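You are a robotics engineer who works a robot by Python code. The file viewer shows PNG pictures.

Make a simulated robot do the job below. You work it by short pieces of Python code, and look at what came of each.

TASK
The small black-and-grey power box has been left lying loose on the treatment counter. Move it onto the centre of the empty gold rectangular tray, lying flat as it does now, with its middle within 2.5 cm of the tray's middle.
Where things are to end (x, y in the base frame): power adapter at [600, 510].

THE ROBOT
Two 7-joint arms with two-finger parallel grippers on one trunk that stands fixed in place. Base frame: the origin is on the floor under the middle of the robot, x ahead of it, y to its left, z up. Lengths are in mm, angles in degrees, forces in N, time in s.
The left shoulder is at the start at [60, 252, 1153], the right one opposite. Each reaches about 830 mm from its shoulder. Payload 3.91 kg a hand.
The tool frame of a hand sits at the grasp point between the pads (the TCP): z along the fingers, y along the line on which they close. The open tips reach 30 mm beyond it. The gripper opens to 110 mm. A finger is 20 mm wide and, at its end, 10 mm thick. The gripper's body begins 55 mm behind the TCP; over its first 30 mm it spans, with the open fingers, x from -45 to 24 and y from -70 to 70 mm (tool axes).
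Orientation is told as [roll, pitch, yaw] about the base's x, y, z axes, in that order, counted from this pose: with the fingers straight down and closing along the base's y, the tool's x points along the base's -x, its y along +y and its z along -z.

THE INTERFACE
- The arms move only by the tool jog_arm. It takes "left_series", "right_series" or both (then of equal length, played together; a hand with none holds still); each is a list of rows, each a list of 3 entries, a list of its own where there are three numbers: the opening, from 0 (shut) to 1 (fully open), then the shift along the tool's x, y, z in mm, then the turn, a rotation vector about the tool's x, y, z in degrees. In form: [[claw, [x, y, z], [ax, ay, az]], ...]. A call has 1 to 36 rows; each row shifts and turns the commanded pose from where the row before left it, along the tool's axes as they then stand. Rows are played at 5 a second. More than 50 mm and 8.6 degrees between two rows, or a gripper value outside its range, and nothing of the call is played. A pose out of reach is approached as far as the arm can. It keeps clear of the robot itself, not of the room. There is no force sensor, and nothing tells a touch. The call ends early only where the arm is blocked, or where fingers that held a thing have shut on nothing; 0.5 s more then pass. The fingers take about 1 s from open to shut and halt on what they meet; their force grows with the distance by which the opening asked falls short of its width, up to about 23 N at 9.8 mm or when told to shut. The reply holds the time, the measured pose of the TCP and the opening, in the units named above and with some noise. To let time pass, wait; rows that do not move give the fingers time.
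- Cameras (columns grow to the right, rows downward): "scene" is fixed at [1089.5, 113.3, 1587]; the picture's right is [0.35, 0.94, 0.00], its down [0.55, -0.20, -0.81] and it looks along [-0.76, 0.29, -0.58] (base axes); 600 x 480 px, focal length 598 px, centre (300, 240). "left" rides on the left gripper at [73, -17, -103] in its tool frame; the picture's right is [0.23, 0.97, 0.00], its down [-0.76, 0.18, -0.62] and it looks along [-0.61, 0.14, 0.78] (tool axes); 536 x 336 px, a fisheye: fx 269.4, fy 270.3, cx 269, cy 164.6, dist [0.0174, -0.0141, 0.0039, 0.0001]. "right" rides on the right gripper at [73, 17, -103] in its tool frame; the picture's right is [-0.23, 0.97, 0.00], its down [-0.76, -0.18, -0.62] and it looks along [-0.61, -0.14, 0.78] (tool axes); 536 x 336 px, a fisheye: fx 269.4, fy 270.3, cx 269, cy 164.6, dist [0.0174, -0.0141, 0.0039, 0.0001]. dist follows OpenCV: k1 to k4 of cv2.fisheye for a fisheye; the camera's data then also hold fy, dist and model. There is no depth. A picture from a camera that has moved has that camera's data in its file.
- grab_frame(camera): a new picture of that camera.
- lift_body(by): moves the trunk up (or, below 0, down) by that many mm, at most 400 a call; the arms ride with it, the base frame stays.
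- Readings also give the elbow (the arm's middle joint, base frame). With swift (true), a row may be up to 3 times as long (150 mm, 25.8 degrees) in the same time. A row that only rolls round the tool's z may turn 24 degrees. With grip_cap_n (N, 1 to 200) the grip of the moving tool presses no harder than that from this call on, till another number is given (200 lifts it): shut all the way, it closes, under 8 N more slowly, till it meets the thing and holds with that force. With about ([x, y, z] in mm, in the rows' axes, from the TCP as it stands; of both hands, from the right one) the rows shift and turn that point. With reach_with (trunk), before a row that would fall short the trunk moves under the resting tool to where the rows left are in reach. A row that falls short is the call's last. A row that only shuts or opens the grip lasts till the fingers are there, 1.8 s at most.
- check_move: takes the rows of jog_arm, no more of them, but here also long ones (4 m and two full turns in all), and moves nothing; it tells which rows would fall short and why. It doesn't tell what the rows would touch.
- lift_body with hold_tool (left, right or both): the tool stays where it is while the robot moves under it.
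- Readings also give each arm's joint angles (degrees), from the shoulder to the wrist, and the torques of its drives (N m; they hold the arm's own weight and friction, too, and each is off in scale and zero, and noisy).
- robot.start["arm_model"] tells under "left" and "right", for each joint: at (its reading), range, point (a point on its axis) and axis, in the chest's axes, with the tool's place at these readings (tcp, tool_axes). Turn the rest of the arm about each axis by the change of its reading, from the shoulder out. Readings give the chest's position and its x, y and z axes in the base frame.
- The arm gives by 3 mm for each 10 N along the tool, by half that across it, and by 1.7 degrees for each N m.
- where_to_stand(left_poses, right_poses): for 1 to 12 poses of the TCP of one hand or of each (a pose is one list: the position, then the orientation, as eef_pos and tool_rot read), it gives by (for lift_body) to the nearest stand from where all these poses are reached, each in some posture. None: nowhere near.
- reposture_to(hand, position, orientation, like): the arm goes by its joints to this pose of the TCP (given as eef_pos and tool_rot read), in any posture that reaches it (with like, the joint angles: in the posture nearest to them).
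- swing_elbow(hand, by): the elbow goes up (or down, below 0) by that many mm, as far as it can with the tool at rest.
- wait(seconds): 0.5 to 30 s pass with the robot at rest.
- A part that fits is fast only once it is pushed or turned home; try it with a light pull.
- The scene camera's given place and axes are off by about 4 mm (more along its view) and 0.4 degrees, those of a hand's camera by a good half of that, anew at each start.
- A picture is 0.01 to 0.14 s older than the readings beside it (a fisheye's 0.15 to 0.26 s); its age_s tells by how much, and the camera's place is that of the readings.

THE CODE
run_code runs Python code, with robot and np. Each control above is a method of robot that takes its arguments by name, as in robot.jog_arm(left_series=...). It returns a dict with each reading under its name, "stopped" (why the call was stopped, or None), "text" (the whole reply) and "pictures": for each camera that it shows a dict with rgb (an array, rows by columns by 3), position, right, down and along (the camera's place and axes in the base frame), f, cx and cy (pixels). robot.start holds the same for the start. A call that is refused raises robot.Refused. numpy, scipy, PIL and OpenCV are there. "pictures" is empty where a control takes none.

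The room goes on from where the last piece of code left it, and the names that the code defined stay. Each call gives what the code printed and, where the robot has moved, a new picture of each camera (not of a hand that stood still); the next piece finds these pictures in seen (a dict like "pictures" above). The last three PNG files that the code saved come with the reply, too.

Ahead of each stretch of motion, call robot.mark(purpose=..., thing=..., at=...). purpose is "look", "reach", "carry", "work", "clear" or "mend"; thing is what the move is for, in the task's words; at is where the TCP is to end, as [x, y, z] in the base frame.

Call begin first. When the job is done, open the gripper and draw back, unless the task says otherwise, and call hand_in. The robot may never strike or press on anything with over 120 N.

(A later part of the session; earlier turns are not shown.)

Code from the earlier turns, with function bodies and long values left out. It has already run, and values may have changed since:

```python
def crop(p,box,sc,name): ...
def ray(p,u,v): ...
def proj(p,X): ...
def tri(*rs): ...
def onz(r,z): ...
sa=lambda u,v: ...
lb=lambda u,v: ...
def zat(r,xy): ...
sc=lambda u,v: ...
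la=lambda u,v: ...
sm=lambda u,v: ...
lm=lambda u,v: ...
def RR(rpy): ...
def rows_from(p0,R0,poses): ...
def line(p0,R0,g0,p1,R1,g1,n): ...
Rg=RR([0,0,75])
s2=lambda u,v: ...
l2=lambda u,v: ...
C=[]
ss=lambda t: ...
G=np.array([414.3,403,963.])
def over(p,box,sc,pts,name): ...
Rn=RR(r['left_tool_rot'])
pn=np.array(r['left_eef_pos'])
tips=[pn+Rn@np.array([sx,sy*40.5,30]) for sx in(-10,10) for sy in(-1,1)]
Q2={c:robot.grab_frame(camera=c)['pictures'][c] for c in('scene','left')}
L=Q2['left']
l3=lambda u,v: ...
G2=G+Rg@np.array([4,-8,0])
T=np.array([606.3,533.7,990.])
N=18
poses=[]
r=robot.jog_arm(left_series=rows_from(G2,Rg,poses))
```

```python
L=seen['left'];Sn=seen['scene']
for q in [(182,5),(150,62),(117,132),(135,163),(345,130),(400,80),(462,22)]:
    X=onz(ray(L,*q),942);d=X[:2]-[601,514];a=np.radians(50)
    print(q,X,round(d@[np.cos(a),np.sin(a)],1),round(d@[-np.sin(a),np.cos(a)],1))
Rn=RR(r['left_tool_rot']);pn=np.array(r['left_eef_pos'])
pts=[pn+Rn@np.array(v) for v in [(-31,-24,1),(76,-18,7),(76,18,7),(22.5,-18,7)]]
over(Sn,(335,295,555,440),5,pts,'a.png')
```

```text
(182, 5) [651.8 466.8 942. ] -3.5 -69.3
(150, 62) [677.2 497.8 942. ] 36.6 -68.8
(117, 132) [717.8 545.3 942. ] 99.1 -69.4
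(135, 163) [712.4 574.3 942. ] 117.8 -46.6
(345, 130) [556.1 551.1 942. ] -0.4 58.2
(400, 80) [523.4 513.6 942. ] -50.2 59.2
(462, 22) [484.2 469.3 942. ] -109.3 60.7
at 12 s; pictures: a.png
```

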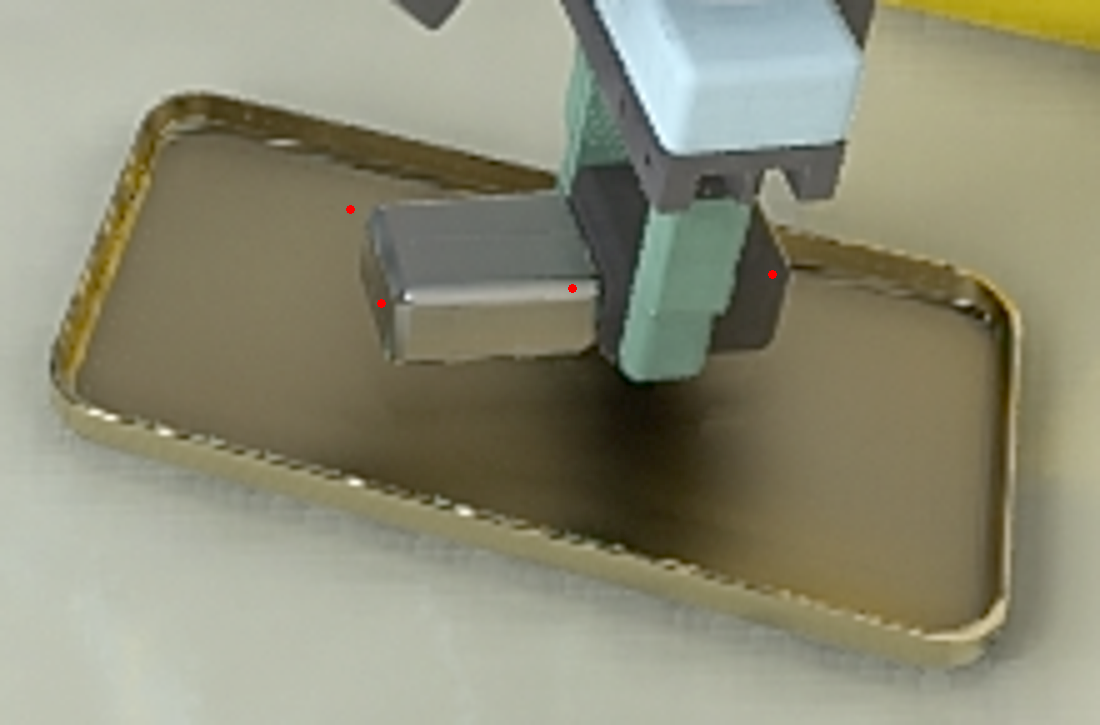

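```python
T2=np.array([606.3,531.5,965.])
robot.mark(purpose="carry",thing="black-and-grey power box",at=T2.tolist())
r=robot.jog_arm(left_series=rows_from(T,Rg,line(T,Rg,0,T2,Rg,0,6)));print(r['text'])
over(robot.grab_frame(camera='scene')['pictures']['scene'],(385,315,515,410),8,[T2],'a.png')
```

```text
t: 13.4
left_eef_pos: [607.0, 531.3, 966.5]
left_tool_rot: [0.0, -0.3, 75.0]
left_width: 49.5
left_joint angles: [-44.4, 138.7, 34.7, 45.4, 131.0, -74.1, 65.6]
left_joint torques: [21.08, 4.07, 4.79, -4.28, 0.11, -0.19, -0.07]
left_elbow: [312.2, 459.4, 1220.1]
right_eef_pos: [430.7, 43.3, 1138.6]
right_tool_rot: [0.0, -0.2, -0.1]
right_width: 109.9
right_joint angles: [136.3, 5.8, -84.7, 87.4, -69.2, 97.9, -96.0]
right_joint torques: [21.29, 1.62, 7.46, -1.01, 0.02, -0.36, -0.01]
right_elbow: [371.9, -256.1, 1273.6]
left joints allow a turn about the tool's z of: [240.0, -110.0]
trunk travel left (down, up): [-416.0, 99.0]
chest position: [41.3, -1.1, 1161.5]
chest axes: [[0.9048, 0.0, -0.4258], [0.0, 1.0, 0.0], [0.4258, 0.0, 0.9048]]
at 13 s; pictures: scene, left, a.png
```

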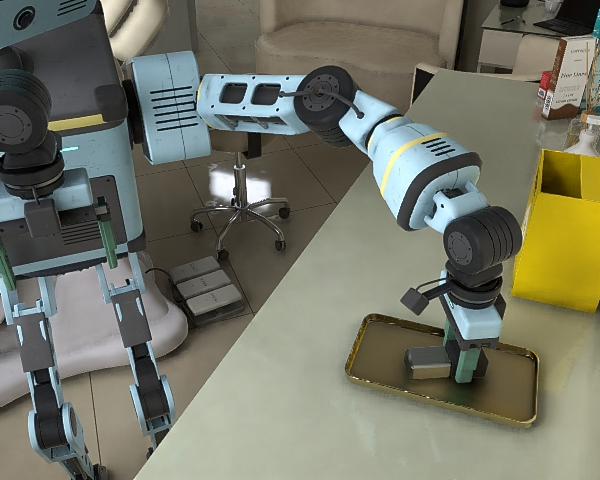

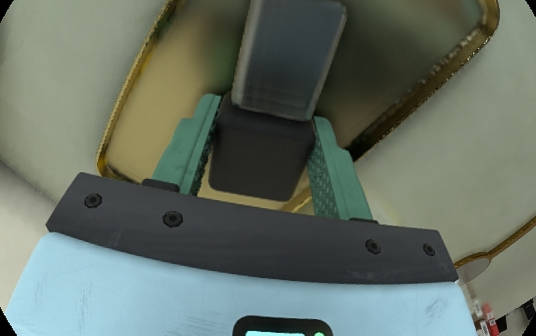

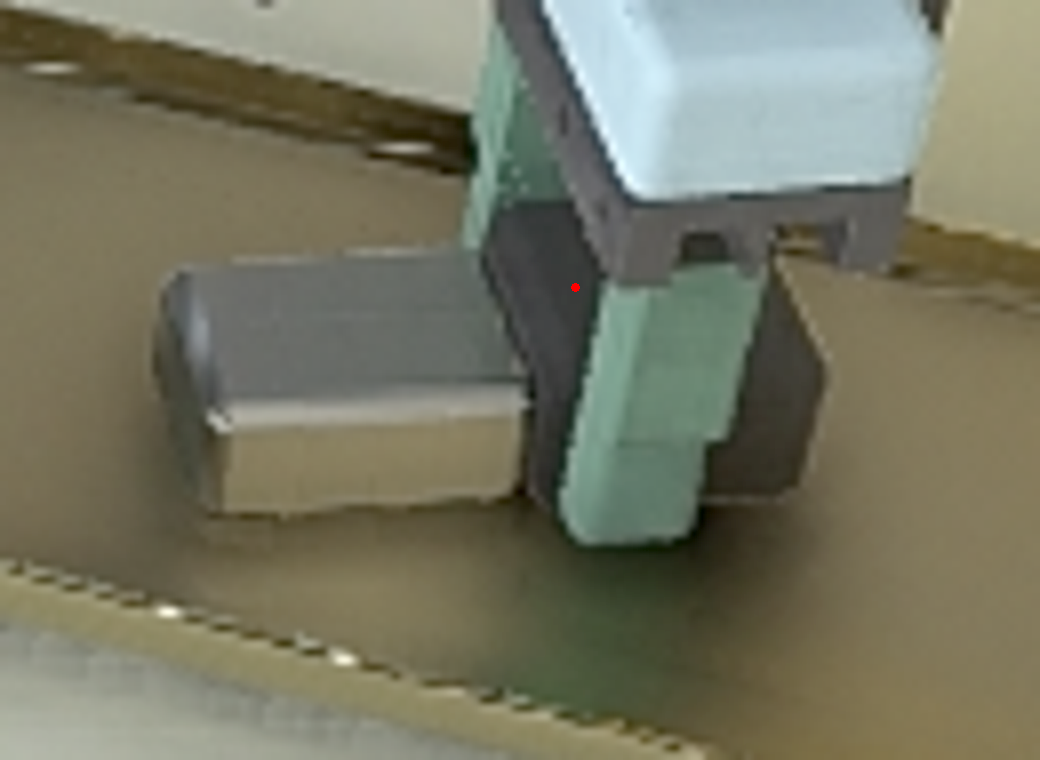

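```python
E=np.array([530,480,1110.])
N=12;poses=[(.58,T2,Rg)]
for i in range(1,N+1):
    t=i/N;q=T2.copy()
    q[:2]=T2[:2]+(E[:2]-T2[:2])*ss((t-.42)/.58)
    q[2]=T2[2]+(E[2]-T2[2])*ss(t)
    poses.append((.58+.42*ss((t-.42)/.5),q,Rg))
rows=rows_from(T2,Rg,poses);rows[0]=[.58,[0,0,0],[0,0,0]]
c=robot.check_move(left_series=rows)['text'];print(c)
if 'every row is in reach' in c:
    robot.mark(purpose="clear",thing="black-and-grey power box",at=E.tolist())
    r=robot.jog_arm(left_series=rows);print(r['text'])
    F=robot.grab_frame(camera='scene')['pictures']['scene']
    crop(F,(330,295,560,445),5,'a.png')
```

```text
every row is in reach
t: 16.6
left_eef_pos: [530.1, 479.5, 1110.4]
left_tool_rot: [-0.2, -0.2, 75.0]
left_width: 109.9
left_joint angles: [-13.0, 130.7, 29.8, 75.7, 123.9, -83.8, 82.3]
left_joint torques: [15.92, 10.31, 7.57, -3.48, 0.12, -0.14, -0.07]
left_elbow: [221.9, 493.2, 1315.3]
right_eef_pos: [430.6, 43.4, 1138.6]
right_tool_rot: [0.0, -0.2, -0.1]
right_width: 109.9
right_joint angles: [136.3, 5.8, -84.7, 87.4, -69.2, 97.9, -96.0]
right_joint torques: [21.47, 2.1, 7.27, -0.63, 0.0, -0.37, 0.04]
right_elbow: [371.9, -256.1, 1273.6]
left joints allow a turn about the tool's z of: [260.0, -100.0]
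trunk travel left (down, up): [-416.0, 99.0]
chest position: [41.2, -1.1, 1161.4]
chest axes: [[0.9048, 0.0, -0.4258], [0.0, 1.0, 0.0], [0.4258, 0.0, 0.9048]]
at 17 s; pictures: scene, left, a.png
```

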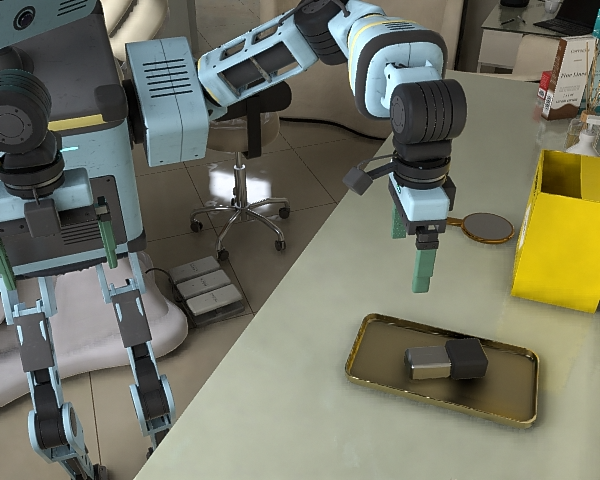

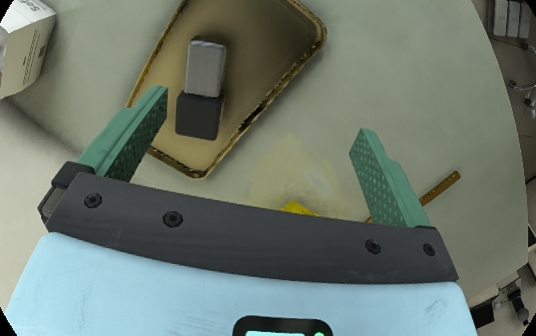

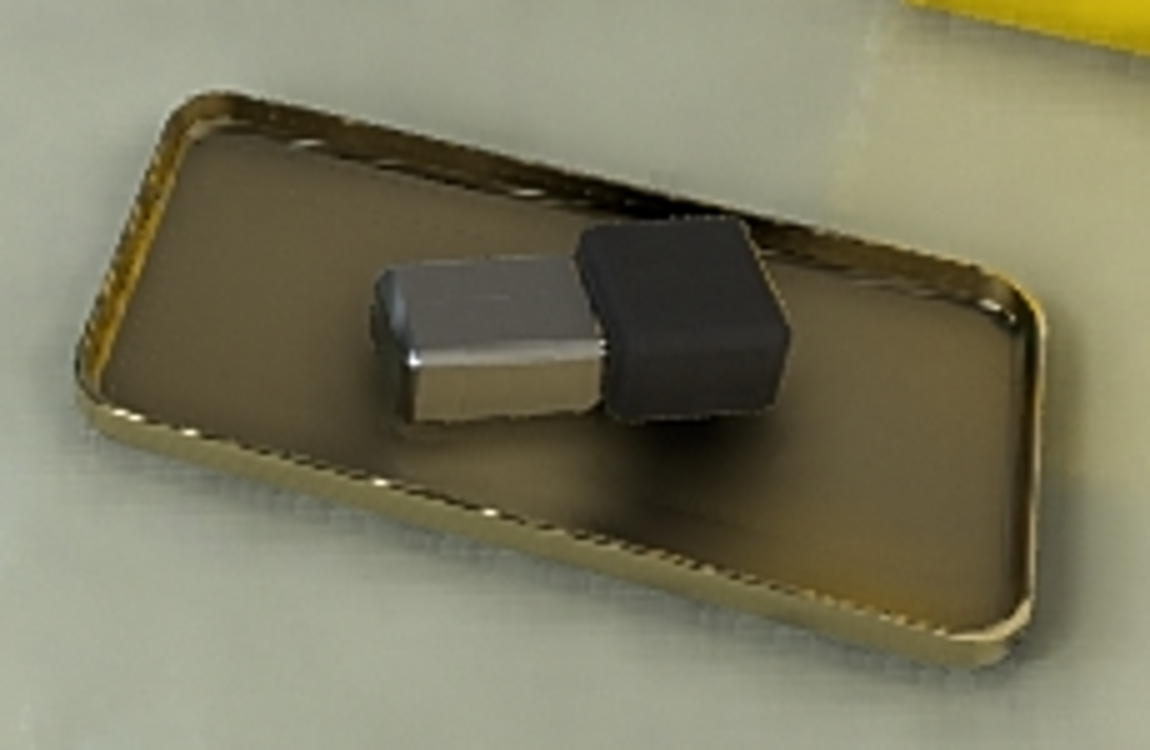

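```python
b=[onz(sc(380,268),960),onz(sc(410,362),960),onz(sc(745,215),966),onz(sc(792,330),966)]
t=[onz(sc(*q),942) for q in [(182,80),(1052,282),(1028,655),(60,400)]]
print(np.mean(b,0),np.mean(t,0),np.linalg.norm((np.mean(b,0)-np.mean(t,0))[:2]))
```

```text
[603.925 516.075 963.   ] [601.4   515.125 942.   ] 2.6978000296537865
at 17 s; pictures: none, as the robot has not moved
```

Request:
hand_in()

```text
Handed in.
```

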